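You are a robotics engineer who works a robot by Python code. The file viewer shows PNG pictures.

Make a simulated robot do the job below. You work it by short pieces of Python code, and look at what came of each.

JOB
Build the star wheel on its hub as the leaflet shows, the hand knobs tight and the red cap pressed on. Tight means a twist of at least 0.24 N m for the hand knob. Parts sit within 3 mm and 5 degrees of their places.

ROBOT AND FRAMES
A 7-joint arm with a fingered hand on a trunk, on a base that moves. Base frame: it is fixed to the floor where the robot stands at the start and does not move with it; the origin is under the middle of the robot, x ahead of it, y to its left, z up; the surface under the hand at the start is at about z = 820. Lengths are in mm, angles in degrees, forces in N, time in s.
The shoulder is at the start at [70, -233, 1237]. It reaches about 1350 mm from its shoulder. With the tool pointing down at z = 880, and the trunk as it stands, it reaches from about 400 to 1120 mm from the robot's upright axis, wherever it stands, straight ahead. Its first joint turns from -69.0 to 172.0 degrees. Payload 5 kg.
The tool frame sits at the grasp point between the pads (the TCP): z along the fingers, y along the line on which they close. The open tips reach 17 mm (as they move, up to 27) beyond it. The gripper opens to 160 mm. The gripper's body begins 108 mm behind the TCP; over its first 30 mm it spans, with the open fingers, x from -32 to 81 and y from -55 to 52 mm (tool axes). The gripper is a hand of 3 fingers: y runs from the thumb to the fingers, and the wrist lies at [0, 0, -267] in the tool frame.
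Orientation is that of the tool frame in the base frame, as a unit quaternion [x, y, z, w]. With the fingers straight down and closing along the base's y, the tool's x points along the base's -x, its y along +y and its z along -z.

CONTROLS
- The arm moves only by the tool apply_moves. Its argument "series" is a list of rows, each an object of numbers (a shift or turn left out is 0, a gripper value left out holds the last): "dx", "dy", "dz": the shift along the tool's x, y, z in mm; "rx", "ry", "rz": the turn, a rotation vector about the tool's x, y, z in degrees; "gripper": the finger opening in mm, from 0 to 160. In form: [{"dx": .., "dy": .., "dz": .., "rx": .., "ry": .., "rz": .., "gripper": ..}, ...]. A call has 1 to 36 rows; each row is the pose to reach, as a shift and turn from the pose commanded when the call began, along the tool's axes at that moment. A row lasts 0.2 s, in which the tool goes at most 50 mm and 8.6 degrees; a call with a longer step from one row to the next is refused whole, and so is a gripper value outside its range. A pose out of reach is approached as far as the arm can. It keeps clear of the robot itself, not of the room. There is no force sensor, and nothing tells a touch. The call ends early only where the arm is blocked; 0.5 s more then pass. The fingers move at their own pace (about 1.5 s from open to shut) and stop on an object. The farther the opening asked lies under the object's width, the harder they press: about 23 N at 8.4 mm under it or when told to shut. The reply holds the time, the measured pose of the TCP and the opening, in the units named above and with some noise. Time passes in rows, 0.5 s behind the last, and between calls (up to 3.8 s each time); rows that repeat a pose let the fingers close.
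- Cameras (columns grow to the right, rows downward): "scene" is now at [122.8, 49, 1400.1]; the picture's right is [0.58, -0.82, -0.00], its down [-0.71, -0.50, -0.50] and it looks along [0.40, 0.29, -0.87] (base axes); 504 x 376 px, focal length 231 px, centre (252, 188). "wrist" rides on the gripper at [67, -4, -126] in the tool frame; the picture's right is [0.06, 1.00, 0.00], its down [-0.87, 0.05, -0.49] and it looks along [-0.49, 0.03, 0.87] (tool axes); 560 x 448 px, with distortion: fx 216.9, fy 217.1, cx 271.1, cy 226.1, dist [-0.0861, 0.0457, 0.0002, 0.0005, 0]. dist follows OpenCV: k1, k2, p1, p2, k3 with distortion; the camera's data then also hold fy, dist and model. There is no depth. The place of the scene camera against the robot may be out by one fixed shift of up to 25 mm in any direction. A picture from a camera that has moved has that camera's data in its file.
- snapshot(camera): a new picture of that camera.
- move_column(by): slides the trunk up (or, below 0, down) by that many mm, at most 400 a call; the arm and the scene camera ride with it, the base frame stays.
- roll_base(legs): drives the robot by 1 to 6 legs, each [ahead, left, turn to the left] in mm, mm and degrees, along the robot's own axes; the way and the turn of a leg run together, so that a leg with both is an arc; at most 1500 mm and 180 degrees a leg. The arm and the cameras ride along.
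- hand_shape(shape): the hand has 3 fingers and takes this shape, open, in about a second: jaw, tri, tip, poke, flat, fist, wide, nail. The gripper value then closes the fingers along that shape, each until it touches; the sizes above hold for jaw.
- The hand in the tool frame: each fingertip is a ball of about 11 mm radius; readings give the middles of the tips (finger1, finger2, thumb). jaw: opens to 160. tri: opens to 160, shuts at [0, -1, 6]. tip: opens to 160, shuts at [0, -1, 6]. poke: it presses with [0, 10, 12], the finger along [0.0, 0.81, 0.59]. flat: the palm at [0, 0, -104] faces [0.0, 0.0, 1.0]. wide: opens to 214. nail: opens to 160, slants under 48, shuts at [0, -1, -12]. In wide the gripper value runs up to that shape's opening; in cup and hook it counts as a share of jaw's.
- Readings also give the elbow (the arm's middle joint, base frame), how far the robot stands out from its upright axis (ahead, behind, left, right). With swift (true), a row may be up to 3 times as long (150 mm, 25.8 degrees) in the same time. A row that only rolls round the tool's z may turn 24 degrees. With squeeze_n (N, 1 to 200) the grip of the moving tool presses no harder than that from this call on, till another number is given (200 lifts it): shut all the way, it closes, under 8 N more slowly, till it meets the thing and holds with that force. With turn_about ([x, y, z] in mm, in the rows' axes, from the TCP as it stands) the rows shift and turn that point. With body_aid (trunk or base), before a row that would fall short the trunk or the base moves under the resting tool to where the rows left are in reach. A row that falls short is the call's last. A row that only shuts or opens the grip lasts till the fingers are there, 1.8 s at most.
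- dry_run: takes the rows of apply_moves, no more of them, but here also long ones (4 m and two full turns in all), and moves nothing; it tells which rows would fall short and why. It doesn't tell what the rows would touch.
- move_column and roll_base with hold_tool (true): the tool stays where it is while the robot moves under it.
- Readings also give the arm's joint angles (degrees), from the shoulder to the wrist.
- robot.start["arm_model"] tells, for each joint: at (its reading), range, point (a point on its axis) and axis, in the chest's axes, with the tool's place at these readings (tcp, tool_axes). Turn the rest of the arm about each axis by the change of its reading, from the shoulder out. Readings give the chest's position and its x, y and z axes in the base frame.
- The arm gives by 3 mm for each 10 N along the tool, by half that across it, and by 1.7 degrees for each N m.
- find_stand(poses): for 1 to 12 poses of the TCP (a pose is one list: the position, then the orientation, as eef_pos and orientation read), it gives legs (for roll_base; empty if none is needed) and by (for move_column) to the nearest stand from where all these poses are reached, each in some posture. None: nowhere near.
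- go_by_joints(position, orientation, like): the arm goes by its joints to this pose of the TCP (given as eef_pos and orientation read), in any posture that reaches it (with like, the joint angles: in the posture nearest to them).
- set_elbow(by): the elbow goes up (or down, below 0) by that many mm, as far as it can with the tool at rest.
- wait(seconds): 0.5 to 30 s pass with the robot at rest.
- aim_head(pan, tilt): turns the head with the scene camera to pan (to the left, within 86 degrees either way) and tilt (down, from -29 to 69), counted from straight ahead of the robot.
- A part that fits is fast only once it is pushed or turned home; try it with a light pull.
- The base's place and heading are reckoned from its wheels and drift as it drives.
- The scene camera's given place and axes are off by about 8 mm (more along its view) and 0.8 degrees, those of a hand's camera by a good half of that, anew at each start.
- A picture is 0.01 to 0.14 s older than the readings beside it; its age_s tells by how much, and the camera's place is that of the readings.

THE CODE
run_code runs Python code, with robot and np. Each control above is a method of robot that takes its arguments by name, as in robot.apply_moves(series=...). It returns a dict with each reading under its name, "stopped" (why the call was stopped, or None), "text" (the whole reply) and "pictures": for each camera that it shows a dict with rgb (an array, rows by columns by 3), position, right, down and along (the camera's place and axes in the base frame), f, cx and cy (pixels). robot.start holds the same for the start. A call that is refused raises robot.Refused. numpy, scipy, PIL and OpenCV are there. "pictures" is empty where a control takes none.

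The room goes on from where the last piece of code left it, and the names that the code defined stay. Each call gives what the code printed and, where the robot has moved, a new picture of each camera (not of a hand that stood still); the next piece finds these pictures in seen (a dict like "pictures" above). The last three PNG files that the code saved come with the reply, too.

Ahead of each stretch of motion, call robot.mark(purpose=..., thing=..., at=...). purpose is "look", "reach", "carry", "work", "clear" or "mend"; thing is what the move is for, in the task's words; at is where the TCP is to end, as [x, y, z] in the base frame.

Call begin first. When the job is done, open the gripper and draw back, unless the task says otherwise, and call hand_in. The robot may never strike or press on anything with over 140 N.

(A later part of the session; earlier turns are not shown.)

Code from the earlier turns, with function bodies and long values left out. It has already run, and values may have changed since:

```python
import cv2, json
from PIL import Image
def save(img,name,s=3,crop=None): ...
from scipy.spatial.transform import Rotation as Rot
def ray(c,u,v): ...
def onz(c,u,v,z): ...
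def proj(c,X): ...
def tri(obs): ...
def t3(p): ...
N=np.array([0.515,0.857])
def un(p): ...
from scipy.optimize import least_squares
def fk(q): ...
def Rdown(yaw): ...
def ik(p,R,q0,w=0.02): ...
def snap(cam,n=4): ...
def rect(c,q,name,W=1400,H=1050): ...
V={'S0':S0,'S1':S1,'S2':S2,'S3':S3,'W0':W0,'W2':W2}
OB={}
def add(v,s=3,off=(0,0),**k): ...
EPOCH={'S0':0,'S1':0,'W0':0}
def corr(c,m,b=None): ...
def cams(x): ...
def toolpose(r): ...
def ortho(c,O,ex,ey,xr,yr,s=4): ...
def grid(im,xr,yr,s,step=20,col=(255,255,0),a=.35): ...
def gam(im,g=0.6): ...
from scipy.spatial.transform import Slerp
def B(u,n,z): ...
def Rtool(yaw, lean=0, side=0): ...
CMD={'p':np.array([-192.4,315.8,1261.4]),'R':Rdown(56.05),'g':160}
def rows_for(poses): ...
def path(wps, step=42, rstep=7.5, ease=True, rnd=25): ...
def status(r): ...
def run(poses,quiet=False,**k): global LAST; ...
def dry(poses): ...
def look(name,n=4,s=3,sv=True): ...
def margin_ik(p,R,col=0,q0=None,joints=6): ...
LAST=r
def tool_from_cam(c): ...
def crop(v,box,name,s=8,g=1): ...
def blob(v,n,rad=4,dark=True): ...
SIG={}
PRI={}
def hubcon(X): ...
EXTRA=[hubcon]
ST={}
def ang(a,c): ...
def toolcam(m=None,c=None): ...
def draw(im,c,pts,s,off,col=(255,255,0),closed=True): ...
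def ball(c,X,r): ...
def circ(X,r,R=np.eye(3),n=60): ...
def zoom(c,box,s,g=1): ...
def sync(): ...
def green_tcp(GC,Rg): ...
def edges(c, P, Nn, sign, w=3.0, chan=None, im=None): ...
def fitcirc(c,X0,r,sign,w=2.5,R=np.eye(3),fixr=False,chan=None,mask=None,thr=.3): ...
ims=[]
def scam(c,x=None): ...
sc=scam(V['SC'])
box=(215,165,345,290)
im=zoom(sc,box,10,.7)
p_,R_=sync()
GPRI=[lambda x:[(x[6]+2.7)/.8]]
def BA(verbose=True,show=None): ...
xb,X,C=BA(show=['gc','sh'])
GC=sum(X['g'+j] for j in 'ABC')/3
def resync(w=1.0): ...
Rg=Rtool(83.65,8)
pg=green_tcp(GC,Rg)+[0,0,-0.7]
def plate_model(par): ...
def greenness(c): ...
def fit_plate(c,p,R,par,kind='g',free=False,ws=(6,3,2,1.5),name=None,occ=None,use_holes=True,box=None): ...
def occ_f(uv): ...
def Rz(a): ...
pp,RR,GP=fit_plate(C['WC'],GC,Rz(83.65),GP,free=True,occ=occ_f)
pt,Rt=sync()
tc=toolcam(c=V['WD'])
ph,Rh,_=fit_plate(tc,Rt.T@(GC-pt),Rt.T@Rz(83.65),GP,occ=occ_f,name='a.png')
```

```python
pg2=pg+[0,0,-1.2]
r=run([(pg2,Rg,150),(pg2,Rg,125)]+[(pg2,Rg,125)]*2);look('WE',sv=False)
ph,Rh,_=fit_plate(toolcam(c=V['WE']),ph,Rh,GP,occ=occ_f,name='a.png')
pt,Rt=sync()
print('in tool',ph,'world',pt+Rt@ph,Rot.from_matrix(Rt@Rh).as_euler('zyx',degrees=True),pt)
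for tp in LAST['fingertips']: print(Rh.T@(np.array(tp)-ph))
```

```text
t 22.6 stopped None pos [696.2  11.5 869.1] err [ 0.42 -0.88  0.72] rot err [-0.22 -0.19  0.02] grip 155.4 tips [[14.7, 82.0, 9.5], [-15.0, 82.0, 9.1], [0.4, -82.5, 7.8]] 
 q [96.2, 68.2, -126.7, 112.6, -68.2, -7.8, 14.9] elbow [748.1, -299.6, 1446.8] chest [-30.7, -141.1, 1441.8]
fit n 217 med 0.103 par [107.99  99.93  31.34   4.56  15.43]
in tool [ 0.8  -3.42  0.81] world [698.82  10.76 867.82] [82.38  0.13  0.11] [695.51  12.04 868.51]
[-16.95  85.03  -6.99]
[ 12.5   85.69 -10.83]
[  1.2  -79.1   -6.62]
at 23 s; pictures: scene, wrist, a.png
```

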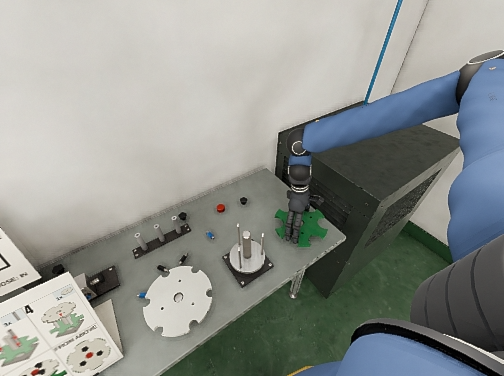

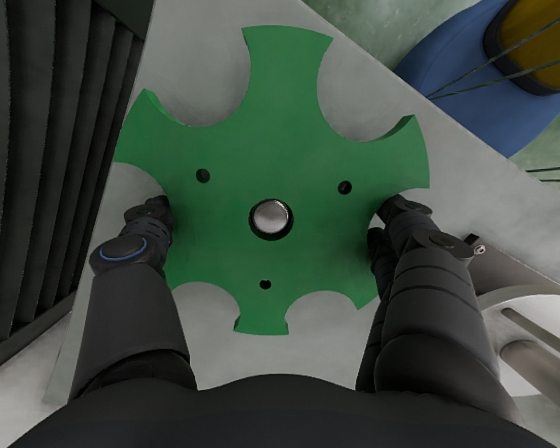

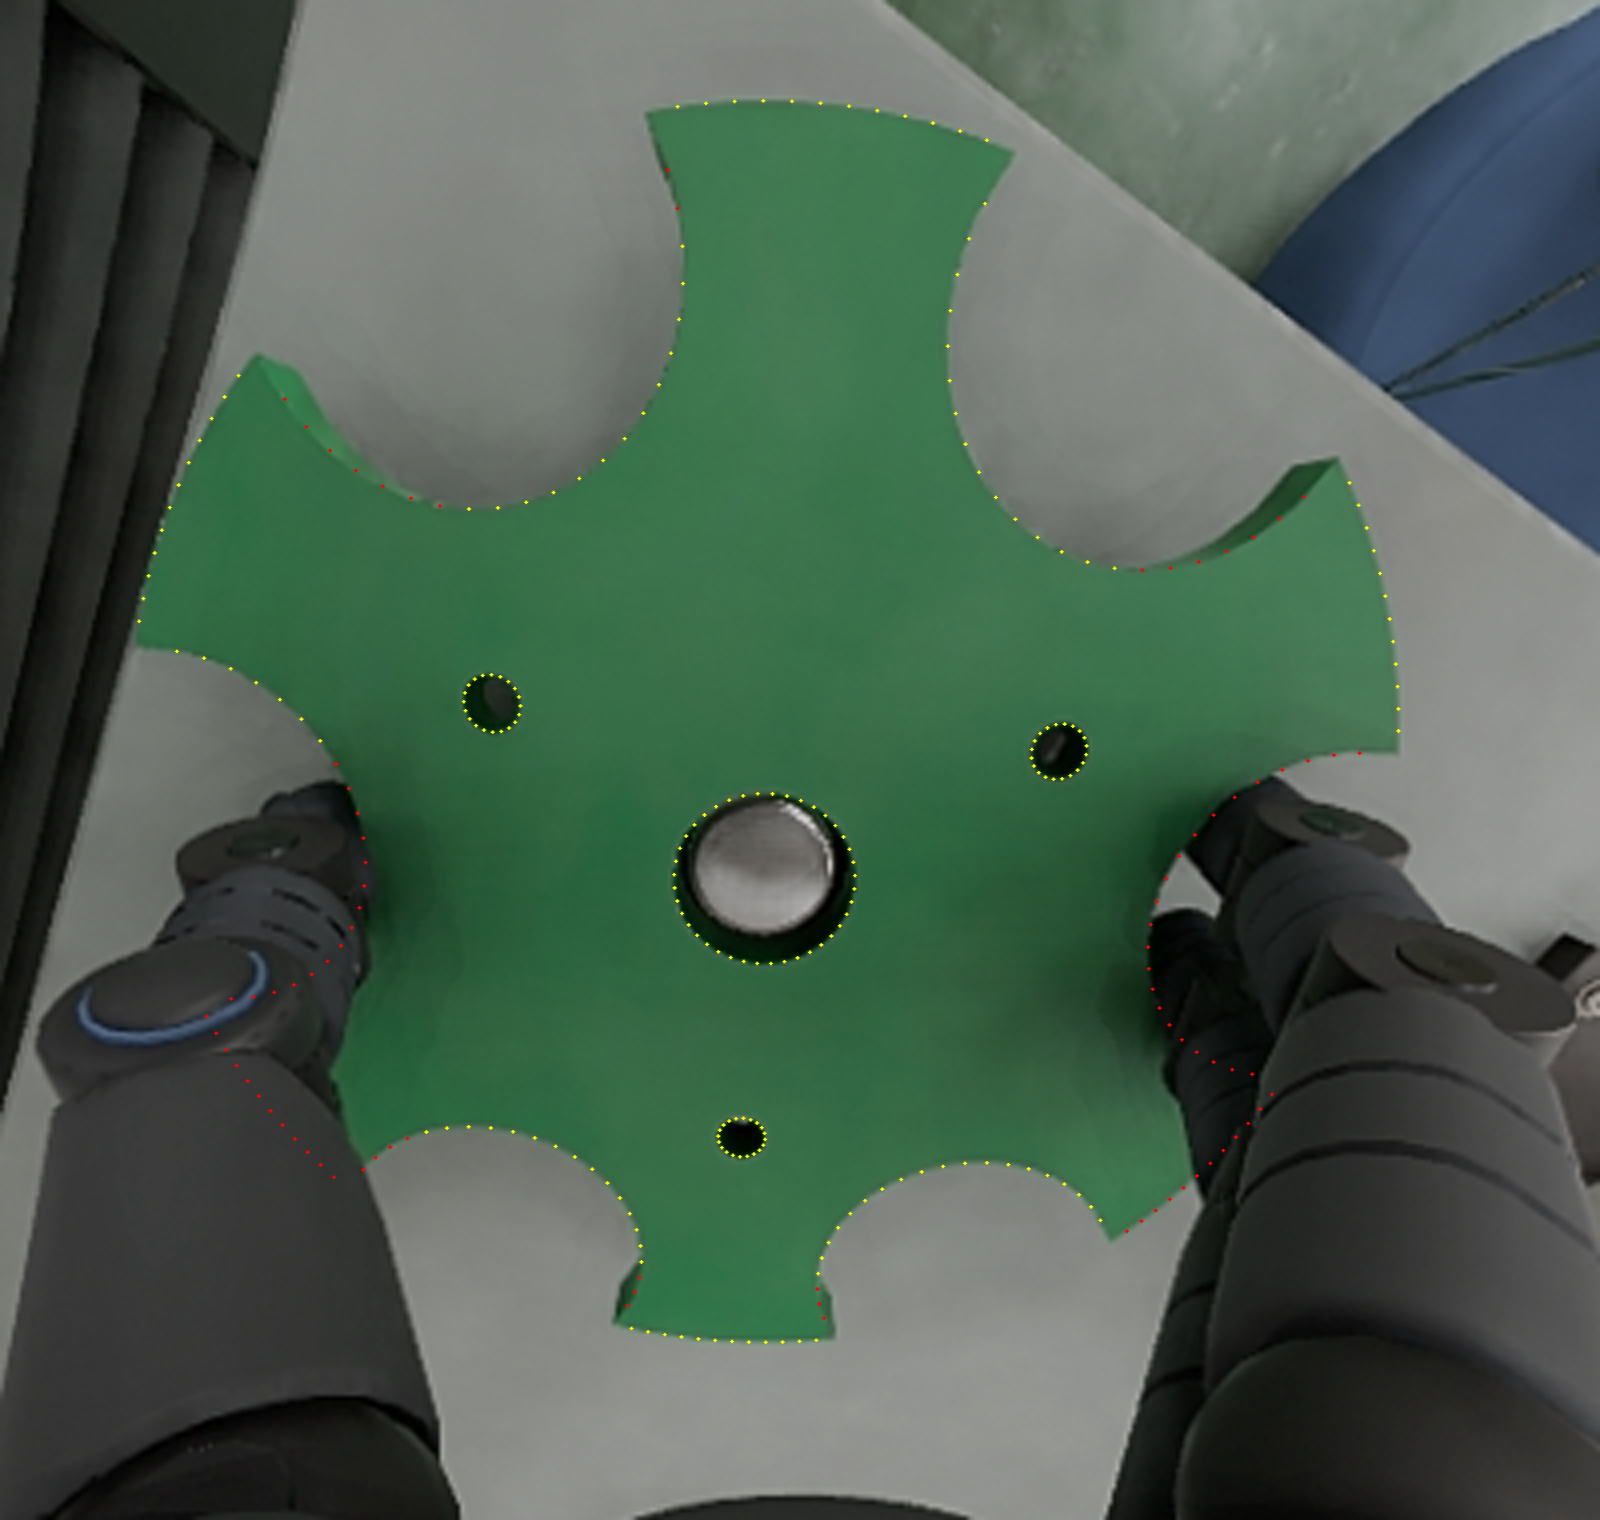

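```python
HC=sum(X['r'+j] for j in 'ABC')/3
robot.mark(purpose='carry',thing='green star plate',at=[480,149,890])
r=run([(pg2+[0,0,dz],Rg,125) for dz in(4,11,22,36,48)]);look('WF',sv=False)
ph,Rh,_=fit_plate(toolcam(c=V['WF']),ph,Rh,GP,occ=occ_f,name='a.png',ws=(10,6,3,2,1.5))
pt,Rt=sync()
print('in tool',ph,'world',pt+Rt@ph,Rot.from_matrix(Rt@Rh).as_euler('zyx',degrees=True),pt)
for tp in LAST['fingertips']: print(Rh.T@(np.array(tp)-ph))
```

```text
t 23.9 stopped None pos [696.1  13.7 917.7] err [0.32 1.32 1.32] rot err [ 0.04  0.04 -0.07] grip 154.9 tips [[14.8, 83.1, 8.6], [-15.3, 82.7, 9.4], [0.4, -82.5, 7.8]] 
 q [99.8, 70.2, -124.2, 115.2, -73.6, -5.7, 15.8] elbow [745.1, -319.8, 1457.6] chest [-30.7, -141.3, 1441.8]
fit n 208 med 0.106 par [107.99  99.93  31.34   4.56  15.43]
in tool [ 0.75 -3.16  0.8 ] world [699.49  10.9  917.75] [82.46  0.3  -0.02] [696.44  12.08 918.43]
[-16.98  85.86  -6.19]
[ 12.73  86.13 -11.13]
[  1.2  -79.36  -6.62]
at 24 s; pictures: scene, wrist, a.png
```

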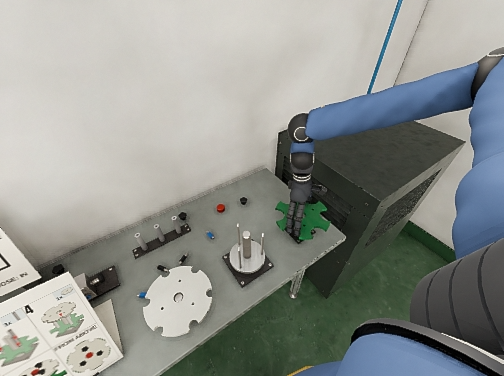

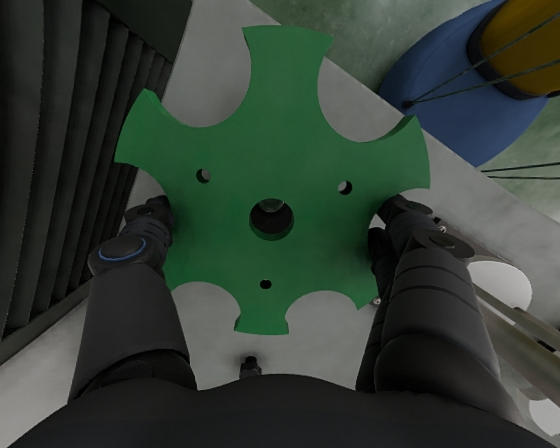

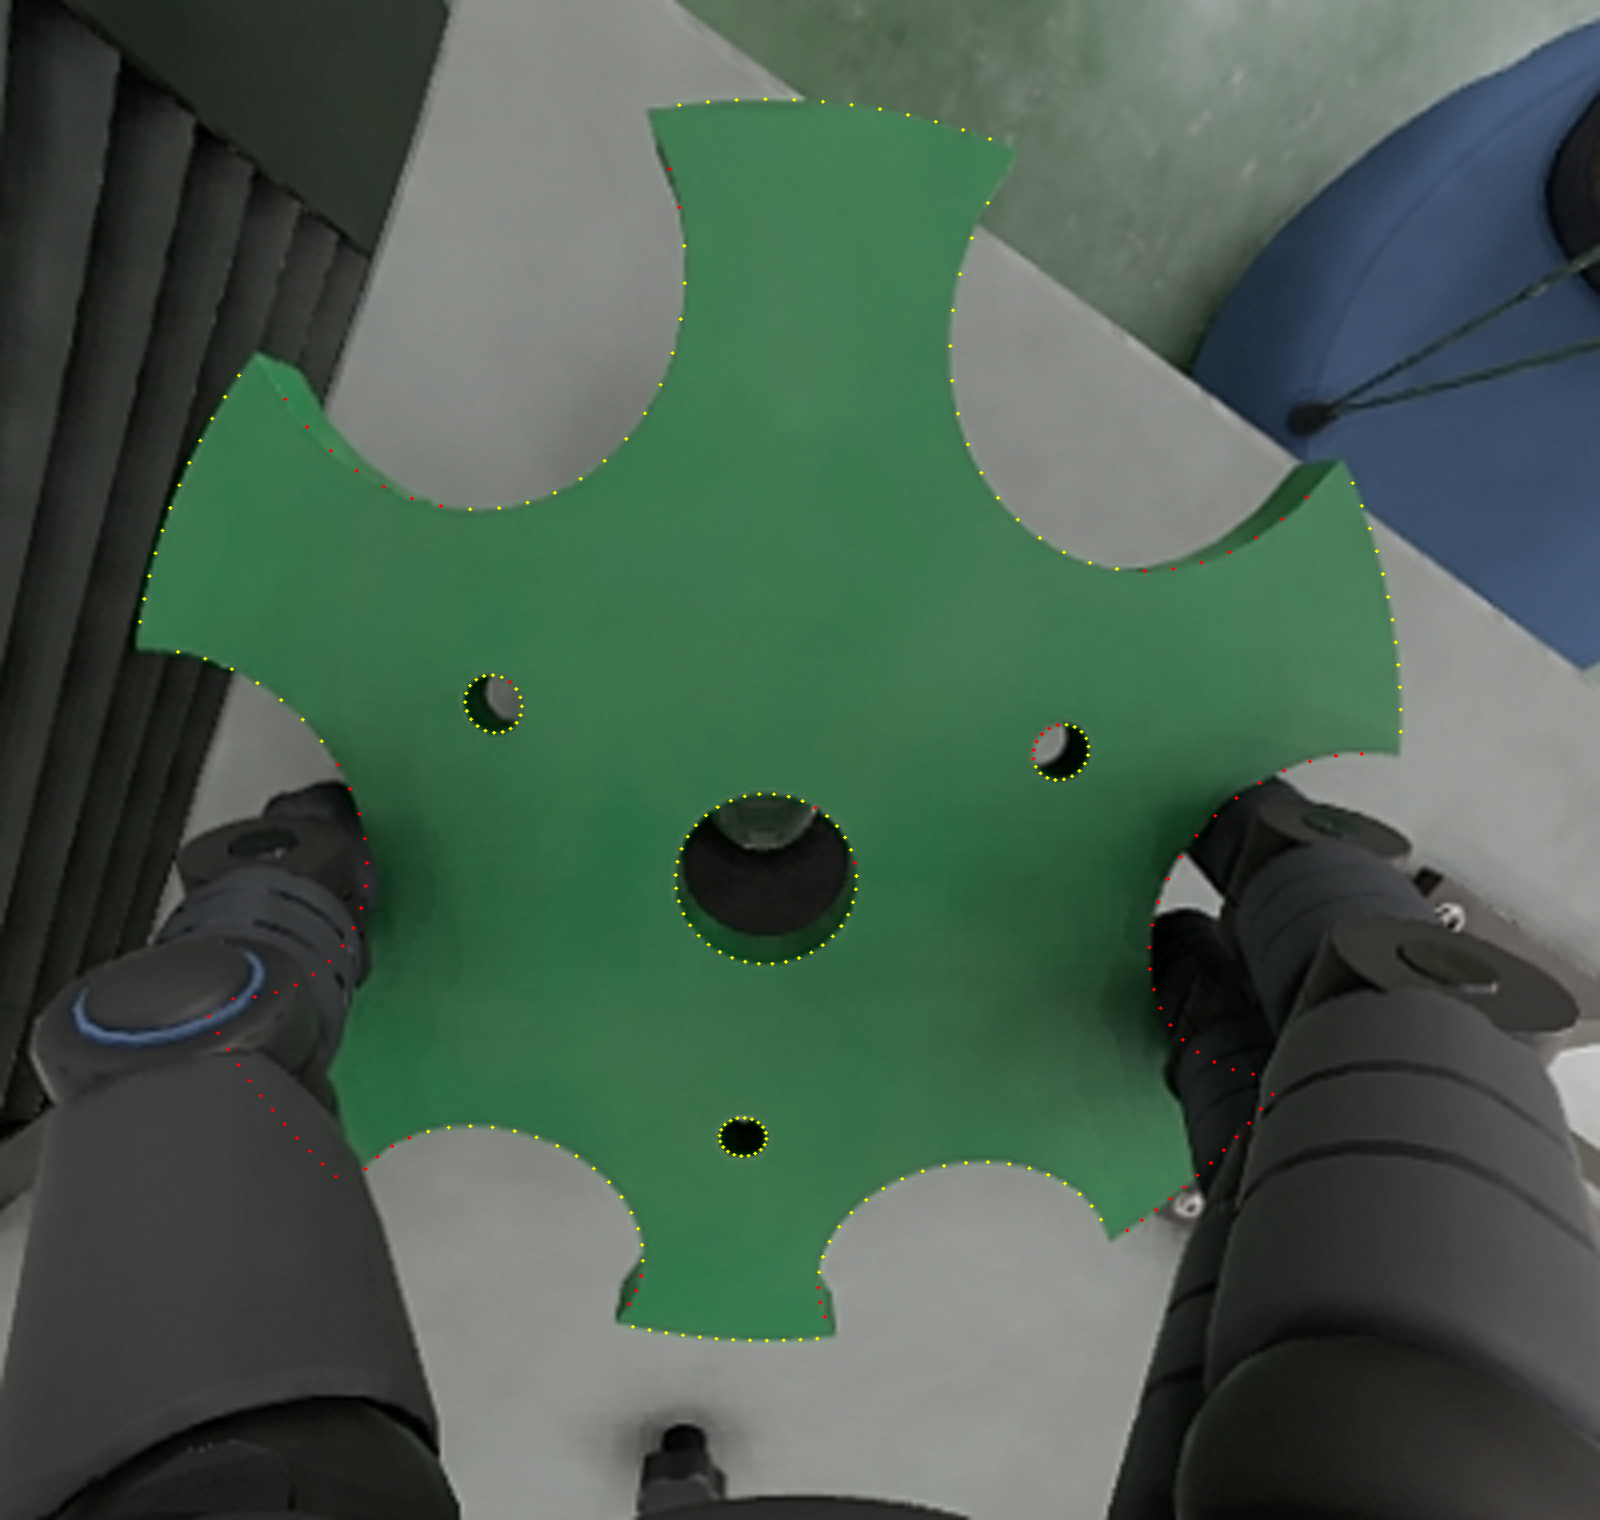

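```python
def tool_for(pp,Rp,ph,Rh):
    R=Rp@Rh.T;return pp-R@ph,R
HA=np.mean([ang(X['rA'],HC),ang(X['rB'],HC)-120,ang(X['rC'],HC)+120]);print(HC,HA)
resync(.7)
p1,R1=tool_for(np.r_[HC[:2],1036],Rz(HA),ph,Rh)
p2,_=tool_for(np.r_[HC[:2],1017],Rz(HA),ph,Rh)
pm=CMD['p']+0.28*(p1-CMD['p']);pm[2]=1030
Rm=Slerp([0,1],Rot.from_matrix([CMD['R'],R1]))(.3).as_matrix()
pp_=path([(pm,Rm,125),(p1+(pm-p1)*[.05,.05,0],R1,125),(p2,R1,125,14)],step=36)
dry(pp_)
r=run(pp_+[pp_[-1]]);look('WG')
```

```text
[480.34 149.32 994.06] 57.78002025206112
resync [0.49 0.51 1.69] [0.04 0.03 0.03]
every row is in reach
fingertips at the last pose, as now bent (base frame): [[398.0, 180.0, 1009.0], [413.0, 206.0, 1005.0], [547.0, 108.0, 1009.0]]
t 27.1 stopped None pos [ 476.1  150.7 1016.7] err [-1.96 -0.97 -0.97] rot err [-0.27  0.27  0.16] grip 154.8 tips [[15.1, 81.8, 8.4], [-15.8, 81.9, 8.7], [0.4, -82.5, 7.8]] 
 q [104.2, 49.3, -118.7, 129.2, -73.0, 3.8, 73.9] elbow [743.4, -120.4, 1520.8] chest [-30.8, -139.7, 1444.0]
at 27 s; pictures: scene, wrist, WG.png
```

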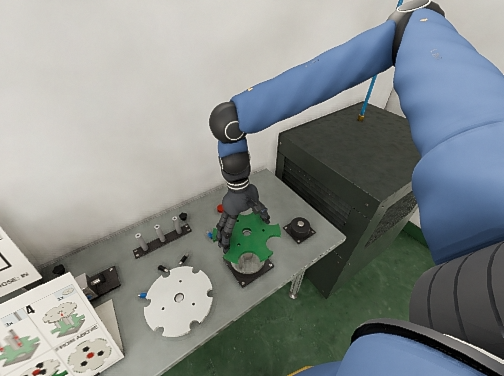

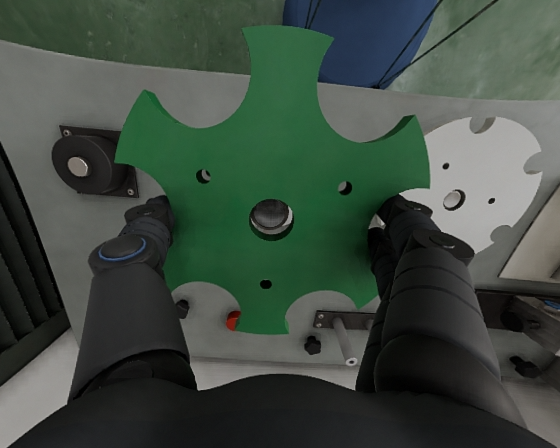

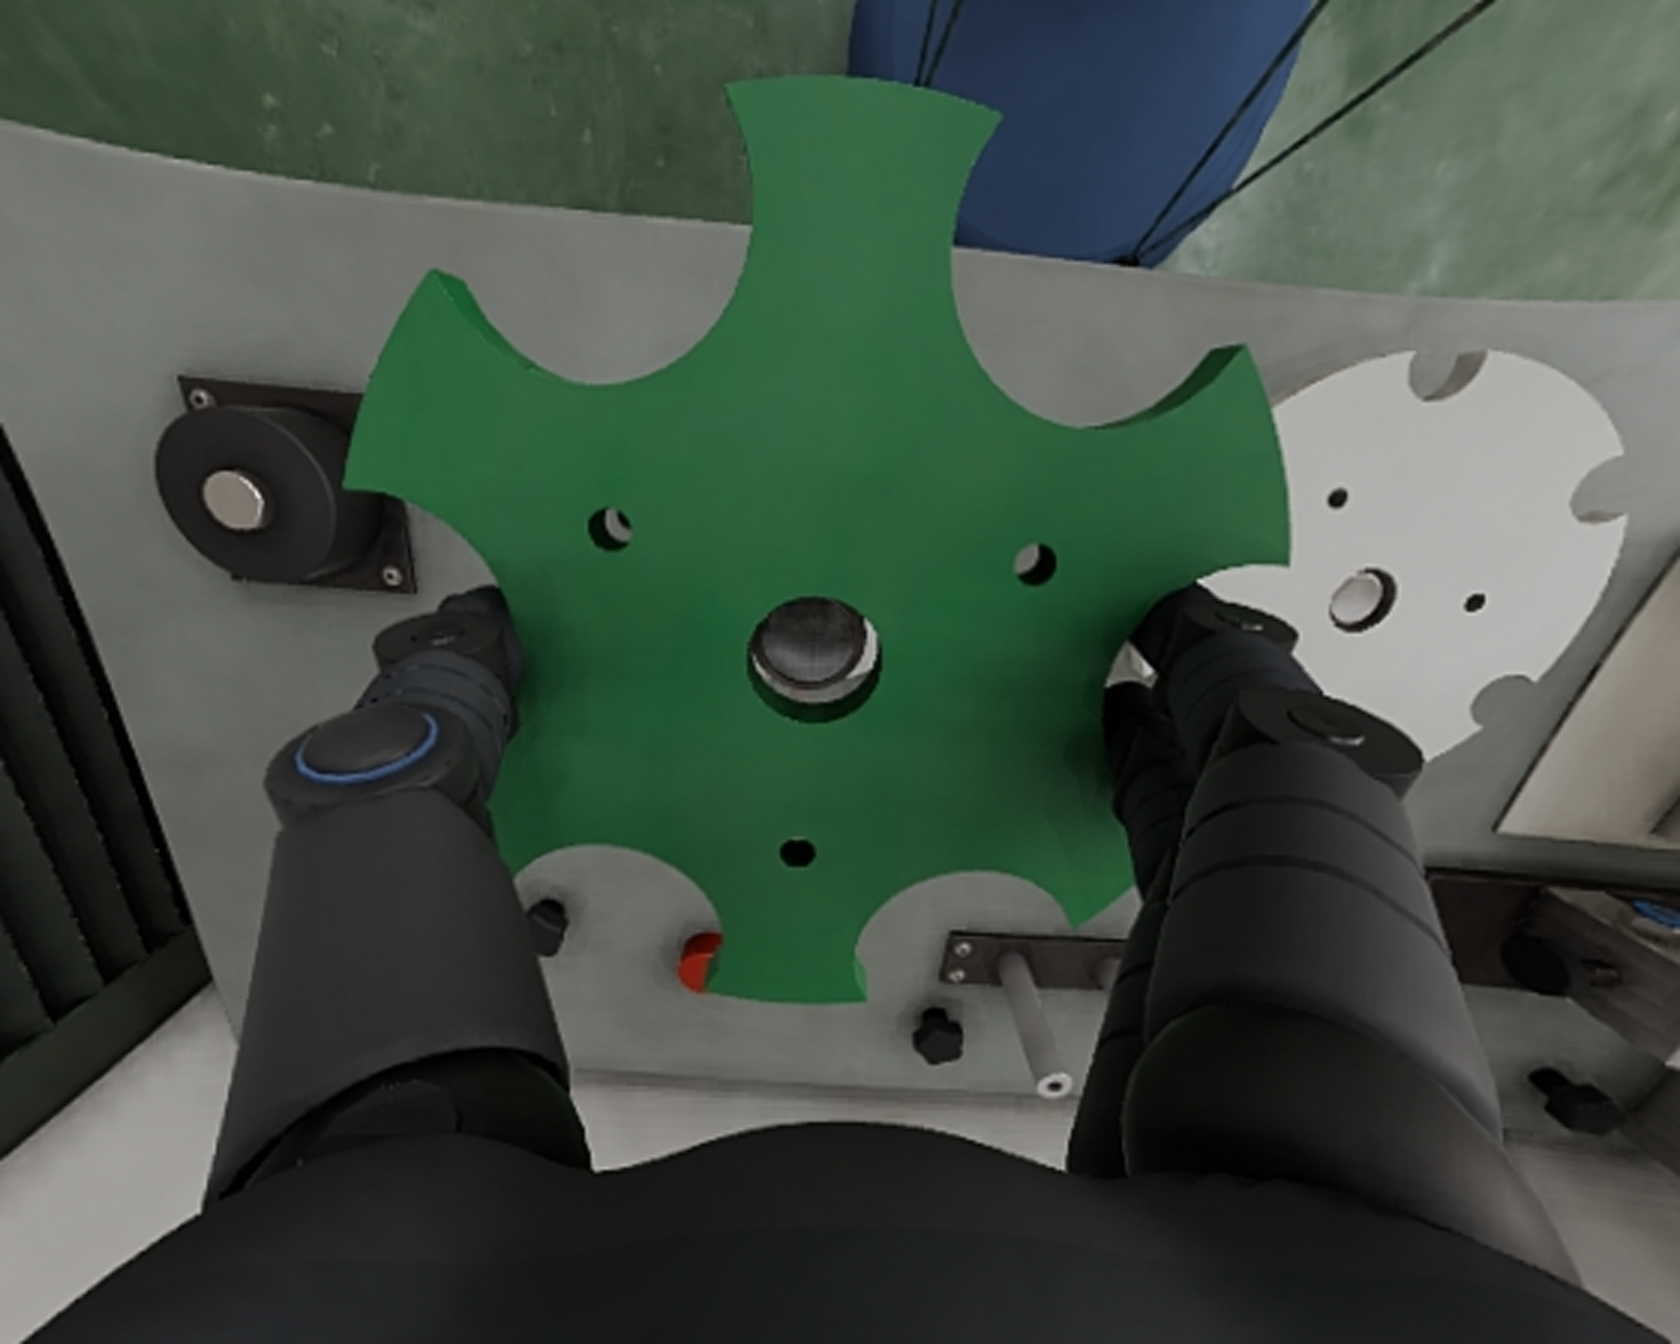

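```python
def recam(c,m=None): return corr(c,xb[6:12] if m is None else m)
for v in('WA','WB','WC','W0','W2'): PRI[v]=[.9,.9,.9,.12,.12,.12]
def meas(c,n,w=2.5):
    if n in('wA','wB','wC'): return fitcirc(c,X[n],4.25,1,w)
    if n=='wc': return fitcirc(c,X[n],15.2,1,w)
    if n[:2] in('bs','gs'): return fitcirc(c,X[n],5,-1,w)
    if n[:2]=='rs': return fitcirc(c,X[n],4.3,-1,w)
    if n[:2]=='sp': return fitcirc(c,X[n],4.3,1,min(w,1.5))
for v in('WA','WB'):
    for n in('bs1','bs2','bs3','bs4','rs1','rs2','rs3','rs4','sp1','sp2','sp3'):
        if (v,n) in OB:
            o=meas(C[v],n,1.5);print(v,n,round(o[1],2),round(o[2],2),o[3]-OB[(v,n)])
add('WG',wB=(1338,497),wC=(1475,602),wc=(1362,600),rs4=(963,948),rs3=(957,975),sp3=(1054,1086),gs1=(393,575),k2=(937,1043),lf=(1496,832))
del OB[('WG','lf')]
for n in('wB','wC'): blob('WG',n,5)
PRI['WG']=[.9,.9,.9,.12,.12,.12]
xb,X,C=BA(show=['sh','rA','wB','wC','wc','rs3','rs4','sp3','gs1','k2'])
c=C['WG'];box=(235,185,310,250);im=zoom(c,box,16,.6)
draw(im,c,circ(X['sh'],12.3),16,box[:2]);draw(im,c,circ(X['sh']-[0,0,2.5],15),16,box[:2],(255,0,0));Image.fromarray(im).save('b.png')
c=C['WB'];box=(300,110,375,175);im=zoom(c,box,16,.8)
draw(im,c,circ(X['sh'],12.3),16,box[:2]);draw(im,c,circ(X['sh']-[0,0,2.5],15),16,box[:2],(255,0,0));Image.fromarray(im).save('a.png')
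```

```text
WA bs1 5.24 0.07 [-0.05 -0.09]
WA bs2 4.96 0.07 [-0.13  0.24]
WA bs3 4.73 0.1 [0.04 0.16]
WA bs4 5.05 0.11 [ 0.24 -0.11]
WA rs1 4.88 0.33 [-0.32 -0.26]
WA rs2 4.88 0.48 [-0.6  -0.28]
WA rs3 5.21 0.07 [0.04 0.04]
WA rs4 5.24 0.09 [-0.08  0.25]
WA sp1 3.89 0.11 [0.04 0.52]
WA sp2 3.69 0.06 [0.07 0.3 ]
WA sp3 3.61 0.13 [0.27 0.14]
WB bs1 4.95 0.14 [0.11 0.12]
WB bs2 5.1 0.09 [-0.12  0.  ]
WB bs3 5.14 0.15 [0.08 0.31]
WB bs4 5.09 0.09 [-0.13  0.13]
WB rs3 4.55 0.36 [0.17 0.04]
WB rs4 5.05 0.17 [-0.01 -0.16]
WB sp3 3.91 0.15 [0.05 0.41]
cost 75.14305718375516 scene [-8.4   8.83  8.56 -0.56 -0.48 -0.25] [ 3.47  5.57 -1.51] wrist [-2.71 -2.09 -5.12 -0.4  -0.03 -0.2 ] +- [0.75 2.23 3.31 0.1  0.09 0.11] base [-3.82  3.39  0.54]
W0 [ 0.12  0.85  0.07 -0.11  0.03 -0.01]
W2 [-0.11  0.13 -0.67 -0.02 -0.1   0.07]
WA [-0.89 -1.39 -0.66  0.04  0.03  0.01]
WB [ 0.22 -0.8   0.87 -0.01  0.01 -0.1 ]
WC [-0.54  0.25  0.29  0.02 -0.03  0.02]
WG [ 0.94  0.78 -0.15  0.03  0.06 -0.02]
gs1 [683.09  66.56 827.46] [551.13 408.83 827.46] sd [3.  2.3 5. ] {'WA': 0.2, 'WG': 0.2}
k2 [559.22 491.55 841.93] [226.1  709.26 841.93] sd [1.7 2.3 3.7] {'W0': 0.1, 'WA': 0.2, 'WB': 0.2, 'WG': 0.2}
rA [508.29 193.33 994.05] [336.04 427.45 994.05] sd [1.1 1.9 3.4] {'W0': 0.4, 'WA': 0.1, 'WB': 0.4}
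rs3 [527.69 457.02 824.88] [216.86 663.42 824.88] sd [1.4 2.  3.6] {'W0': 0.1, 'WA': 0.1, 'WB': 0.2, 'WG': 0.2}
rs4 [514.89 437.19 824.86] [216.11 639.84 824.86] sd [1.4 2.  3.6] {'W0': 0.3, 'WA': 0.4, 'WB': 0.4, 'WG': 0.1}
sh [480.05 148.31 999.25] [335.02 374.33 999.25] sd [1.1 2.  3.4] {'WA': 0.2, 'WB': 0.2}
sp3 [491.65 465.82 913.14] [181.44 652.41 913.14] sd [1.4 2.  3.5] {'W0': 0.2, 'WA': 0.1, 'WB': 0.2, 'WG': 0.3}
wB [262.6  234.09 870.26] [104.49 335.86 870.26] sd [1.4 2.1 3.5] {'W0': 0.1, 'W2': 0.2, 'WA': 0.1, 'WB': 0.1, 'WG': 0.3}
wC [214.33 312.   870.35] [ 23.   377.76 870.35] sd [1.5 2.1 3.5] {'W0': 0.1, 'WA': 0.0, 'WB': 0.0, 'WG': 0.1}
wc [260.94 286.94 870.07] [ 75.86 380.29 870.07] sd [1.4 2.1 3.5] {'W0': 0.1, 'WA': 0.1, 'WB': 0.1, 'WG': 0.2}
at 27 s; pictures: b.png, a.png
```

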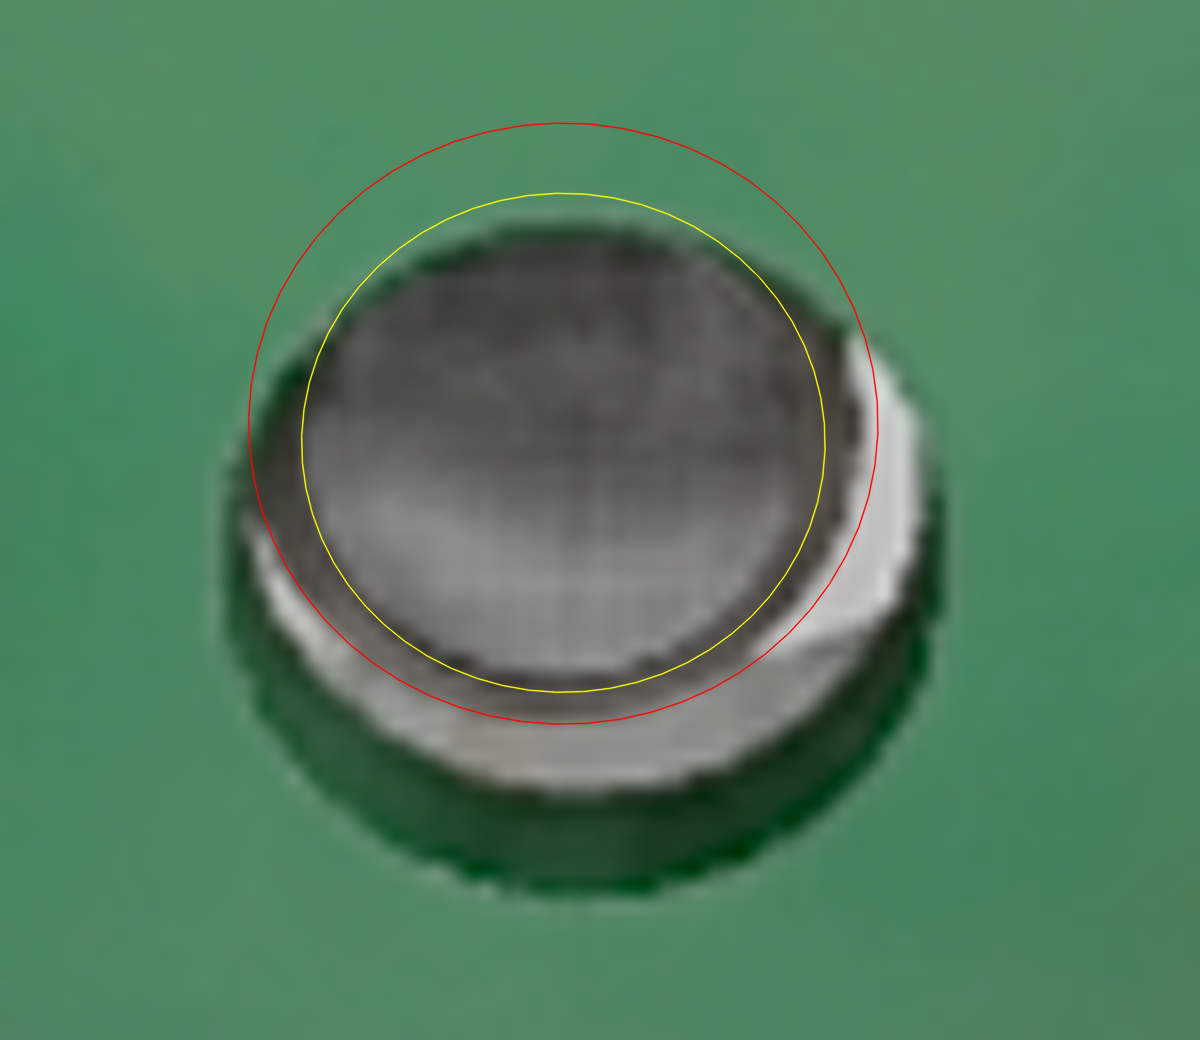

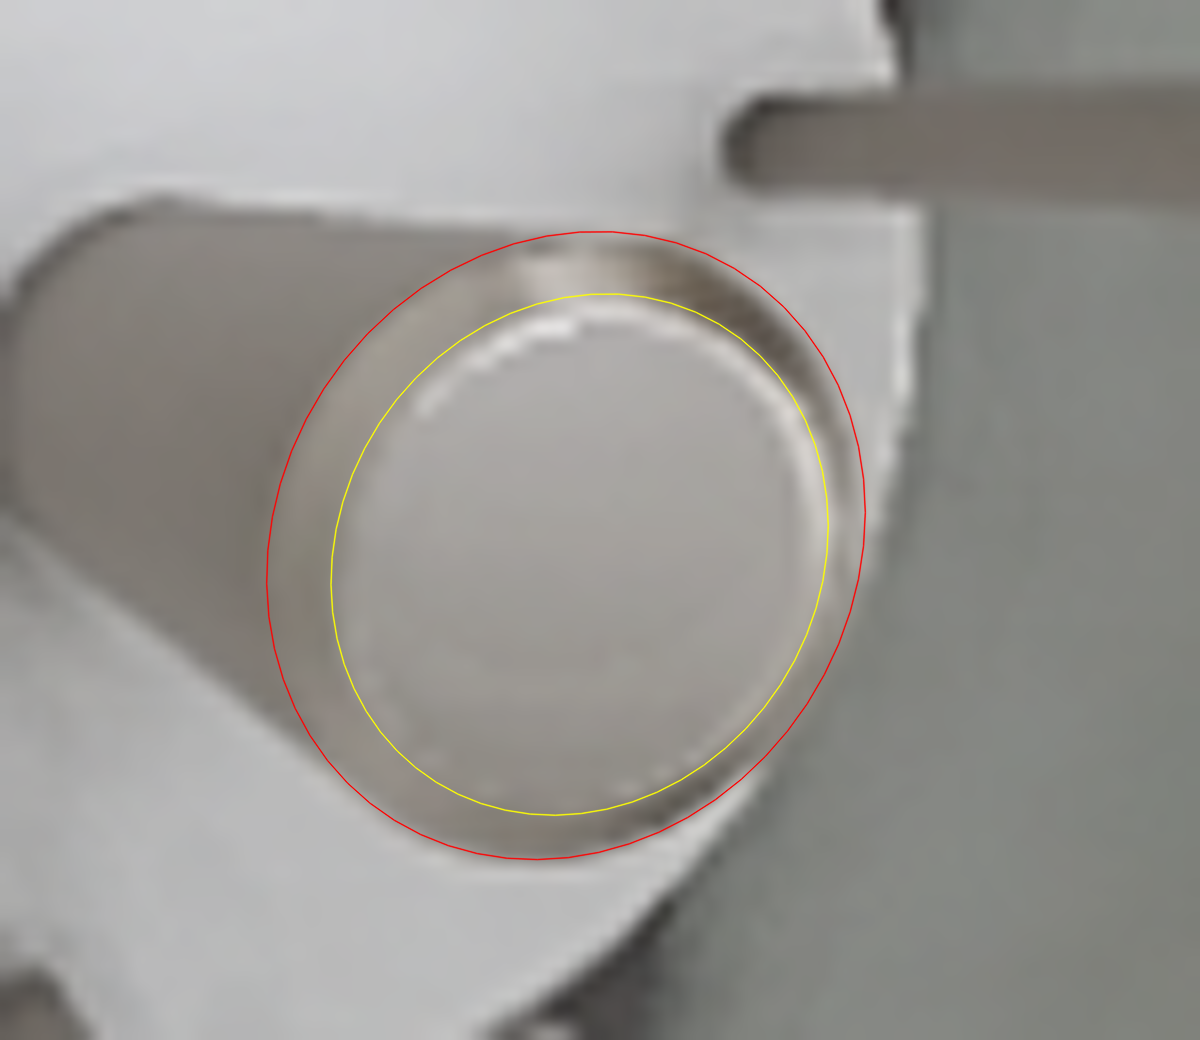

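```python
o=fitcirc(C['WB'],X['sh'],11.8,-1,1.5);print(o,o[3]-OB[('WB','sh')])
o=fitcirc(C['WG'],X['sh'],11.7,-1,2,fixr=True,mask=lambda n:n[:,:2]@N>-0.1);print(o,X['sh'])
OB[('WG','sh')]=tuple(o[3])
xb,X,C=BA(show=['sh'])
HC=sum(X['r'+j] for j in 'ABC')/3;HA=np.mean([ang(X['rA'],HC),ang(X['rB'],HC)-120,ang(X['rC'],HC)+120]);print(HC,HA)
def tool_of(c):
    tc=toolcam();Rc=np.array([c['right'],c['down'],c['along']]).T;Rm=np.array([tc['right'],tc['down'],tc['along']]).T
    R=Rc@Rm.T;return c['position']-R@tc['position'],R
ph,Rh,_=fit_plate(toolcam(c=V['WG']),ph,Rh,GP,occ=occ_f,ws=(3,2,1.5))
pt,Rt=tool_of(C['WG']);print('tool',pt,'cmd',CMD['p'],'read',LAST['eef_pos'],np.degrees(Rot.from_matrix(Rt@CMD['R'].T).as_rotvec()))
print('plate',pt+Rt@ph,Rot.from_matrix(Rt@Rh).as_euler('zyx',degrees=True),ph)
c=C['WG'];box=(235,185,310,250);im=zoom(c,box,16,.6)
for th in(0,10,12): draw(im,c,circ(pt+Rt@ph-[0,0,th],15.4,Rt@Rh),16,box[:2])
Image.fromarray(im).save('b.png')
```

```text
(array([479.75, 148.63, 999.25]), np.float64(12.112052310645836), np.float64(0.22562533219931058), array([336.22, 144.84])) [0.53 0.41]
(array([480.23, 147.76, 999.25]), np.float64(11.70012264410635), np.float64(0.11255502492004497), array([269.17, 212.07])) [480.05 148.31 999.25]
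cost 75.70418461725079 scene [-8.38  8.78  8.46 -0.56 -0.48 -0.26] [ 3.18  5.43 -1.32] wrist [-2.68 -2.11 -5.48 -0.39 -0.04 -0.21] +- [0.75 2.22 3.28 0.1  0.08 0.11] base [-3.63  3.22  0.54]
W0 [ 0.12  0.85  0.08 -0.11  0.03 -0.01]
W2 [-0.11  0.12 -0.67 -0.02 -0.1   0.07]
WA [-0.97 -1.45 -0.69  0.03  0.04  0.01]
WB [ 0.05 -0.89  0.85 -0.02  0.02 -0.09]
WC [-0.54  0.19  0.27  0.02 -0.03  0.02]
WG [ 1.22  1.01 -0.11  0.05  0.04 -0.03]
sh [480.06 147.99 999.4 ] [335.19 374.06 999.4 ] sd [1.1 1.9 3.4] {'WA': 0.2, 'WB': 0.1, 'WG': 0.1}
[480.09 148.24 994.3 ] 57.846721295028054
fit n 206 med 0.103 par [107.99  99.93  31.34   4.56  15.43]
tool [ 477.35  151.61 1015.83] cmd [ 478.06  151.67 1017.67] read [476.1, 150.7, 1016.7] [-0.22  0.37  0.08]
plate [ 479.24  149.12 1015.55] [58.05  0.6  -0.45] [ 1.11 -2.9   0.45]
at 27 s; pictures: b.png
```

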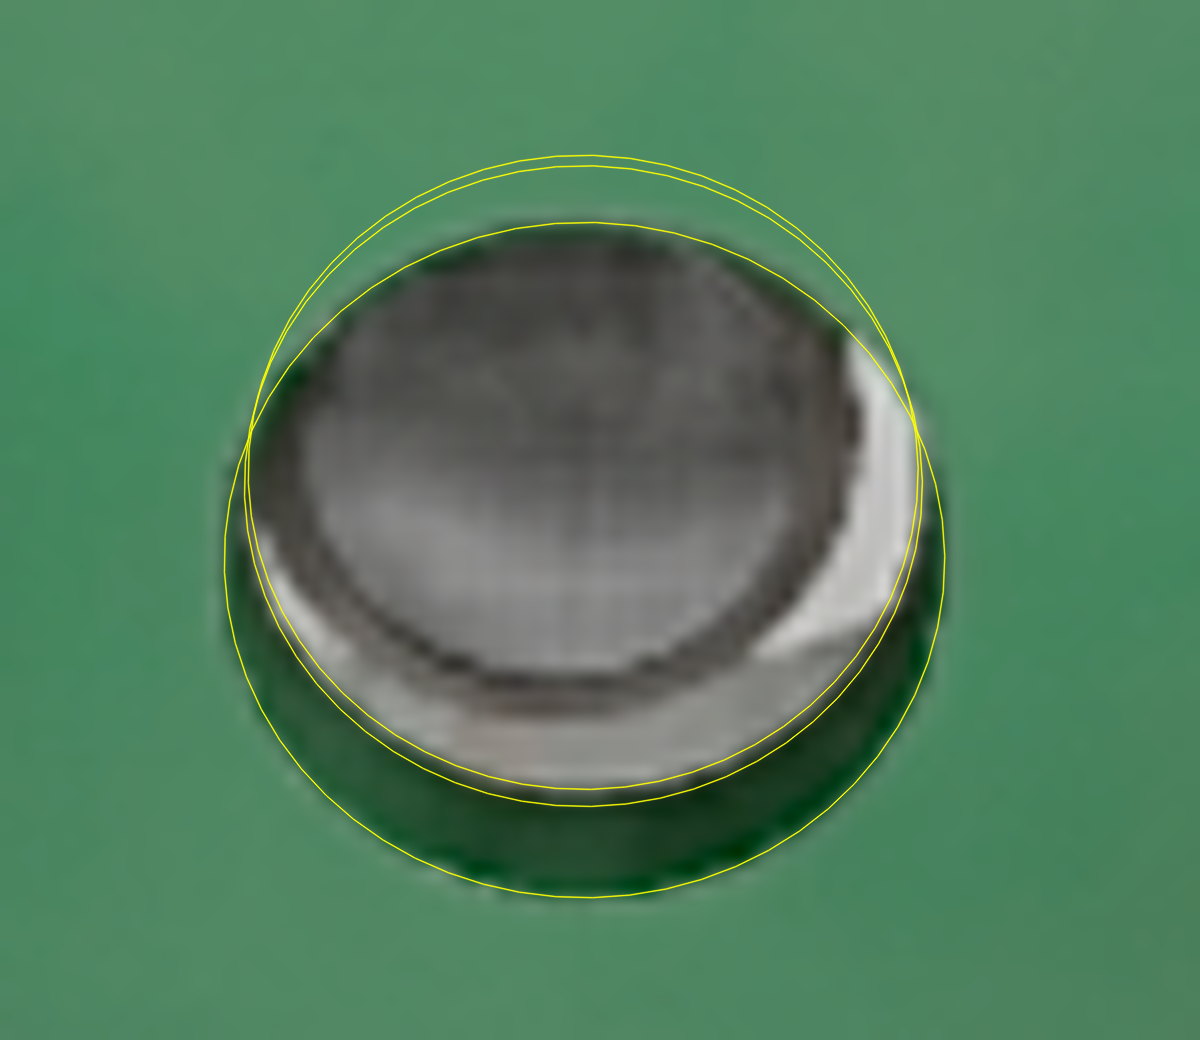

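```python
CMD['p'],CMD['R']=pt,Rt
HXY=(HC[:2]+X['sh'][:2])/2
def gpose(z): 
    p,R=tool_for(np.r_[HXY,z],Rz(HA),ph,Rh);return (p,R,125)
r=run([gpose(z) for z in(1014.5,1013,1010.5,1008,1005.5,1003,1000,996,992)]);look('WH')
```

```text
t 29.2 stopped None pos [478.7 151.1 993.2] err [0.51 0.49 0.91] rot err [-0.18 -0.15 -0.51] grip 154.7 tips [[15.1, 81.8, 8.4], [-15.8, 81.9, 8.7], [0.4, -82.5, 7.8]] 
 q [102.0, 48.9, -119.2, 128.5, -72.2, 0.8, 74.1] elbow [743.6, -115.9, 1510.6] chest [-31.0, -139.8, 1444.0]
at 29 s; pictures: scene, wrist, WH.png
```

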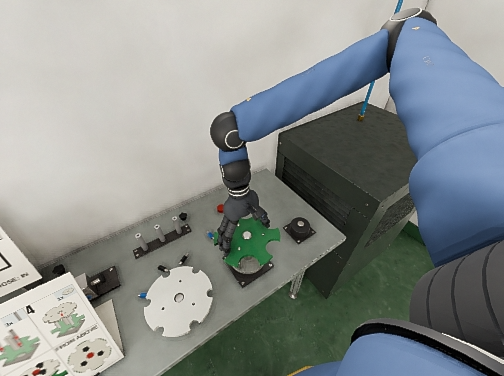

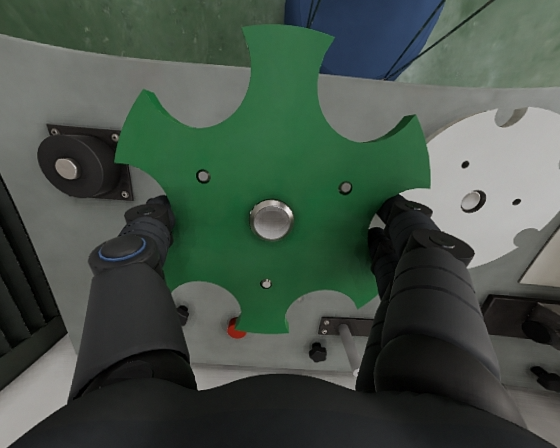

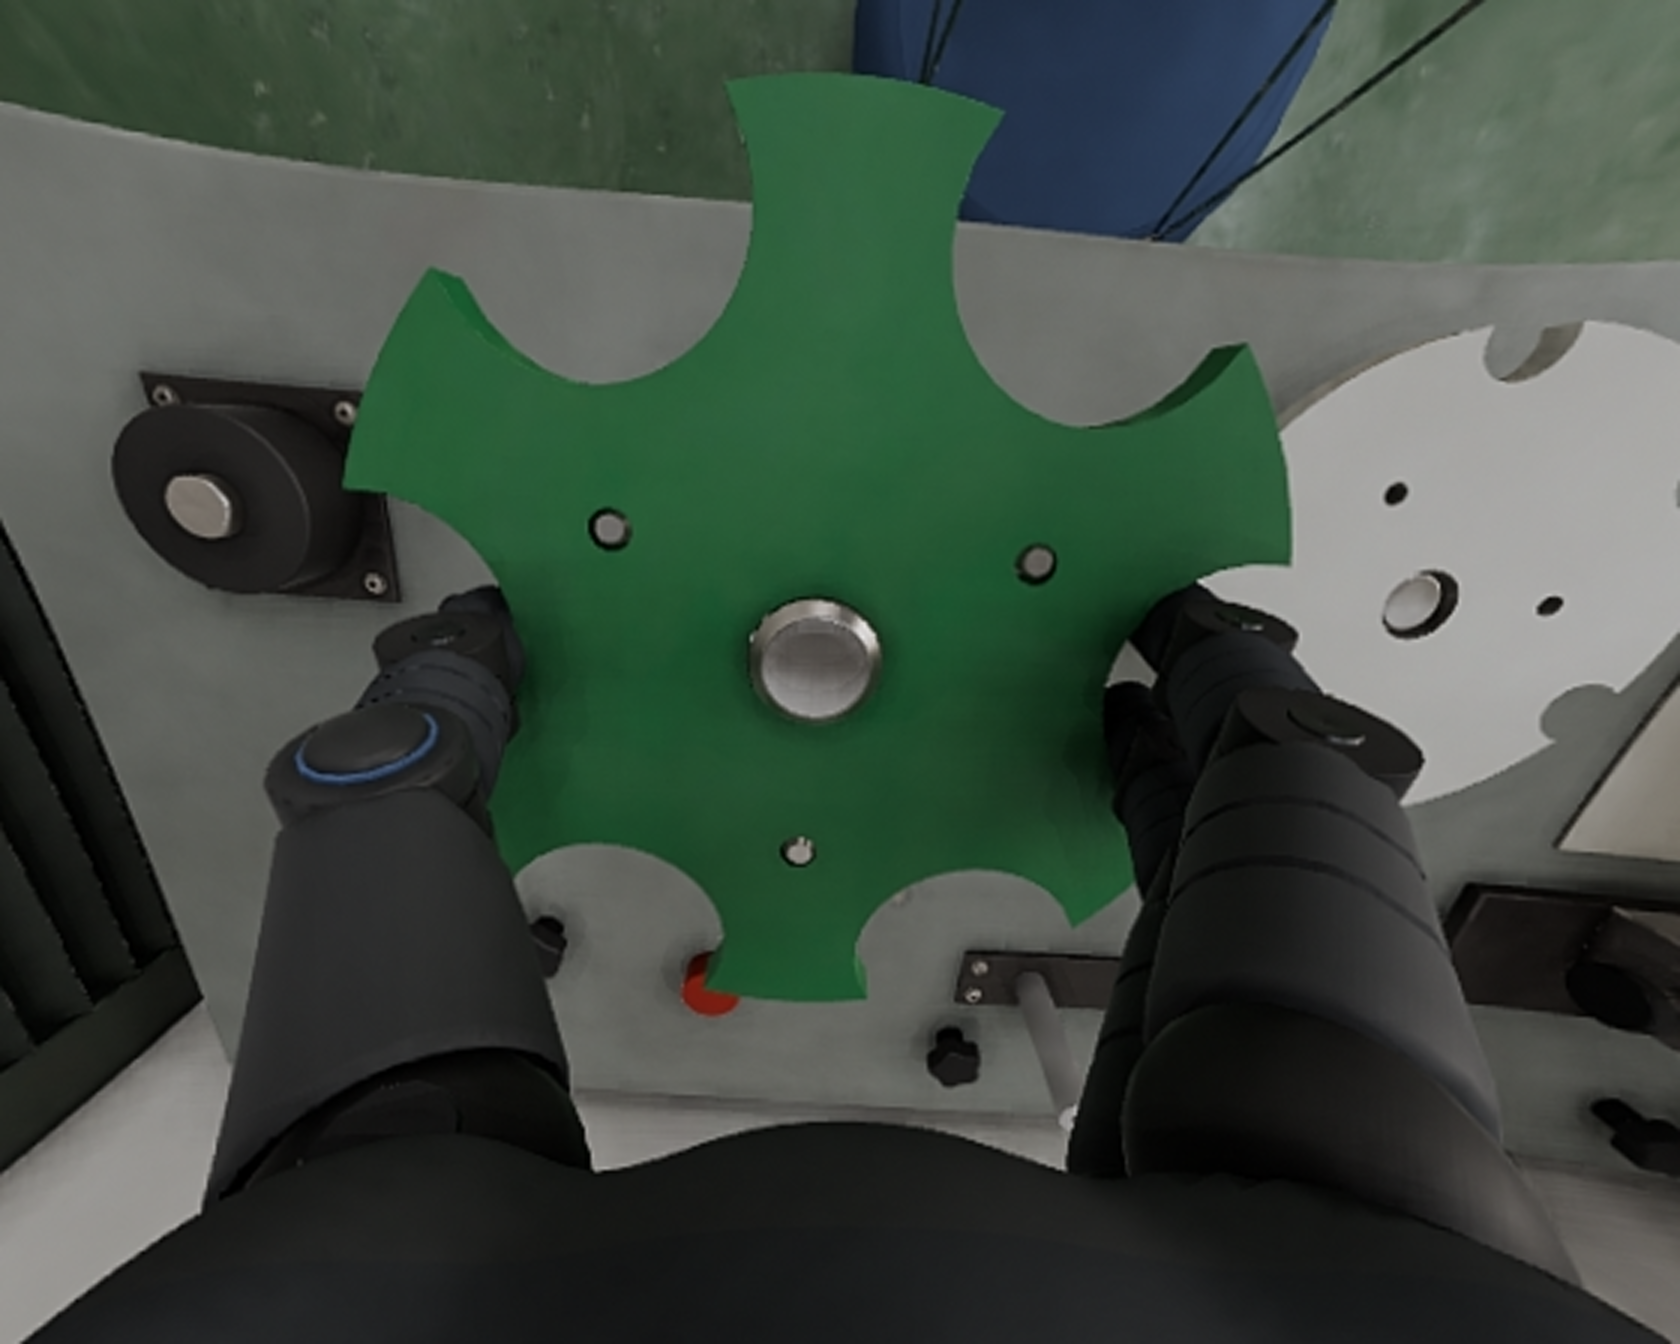

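```python
r=run([gpose(z) for z in(984,972,959,946,934,923,914,907,902,899.5)]);look('WI')
ph2,Rh2,_=fit_plate(toolcam(c=V['WI']),ph,Rh,GP,occ=occ_f,use_holes=False);print(ph2-ph,np.degrees(Rot.from_matrix(Rh2@Rh.T).as_rotvec()))
c=snap('scene',4);save(c['rgb'],'s.png',8,(190,180,320,300))
```

```text
t 31.5 stopped None pos [477.5 149.9 902.8] err [-0.69 -0.71  3.01] rot err [-0.12 -0.25 -0.51] grip 154.7 tips [[15.1, 81.8, 8.4], [-15.8, 81.9, 8.7], [0.4, -82.5, 7.8]] 
 q [94.0, 47.0, -122.3, 123.4, -66.9, -6.6, 70.6] elbow [740.5, -91.1, 1453.0] chest [-31.5, -139.3, 1445.4]
fit n 88 med 0.087 par [107.99  99.93  31.34   4.56  15.43]
[-0.06 -0.05  0.3 ] [-0.03  1.03 -0.17]
at 31 s; pictures: scene, wrist, WI.png, s.png
```

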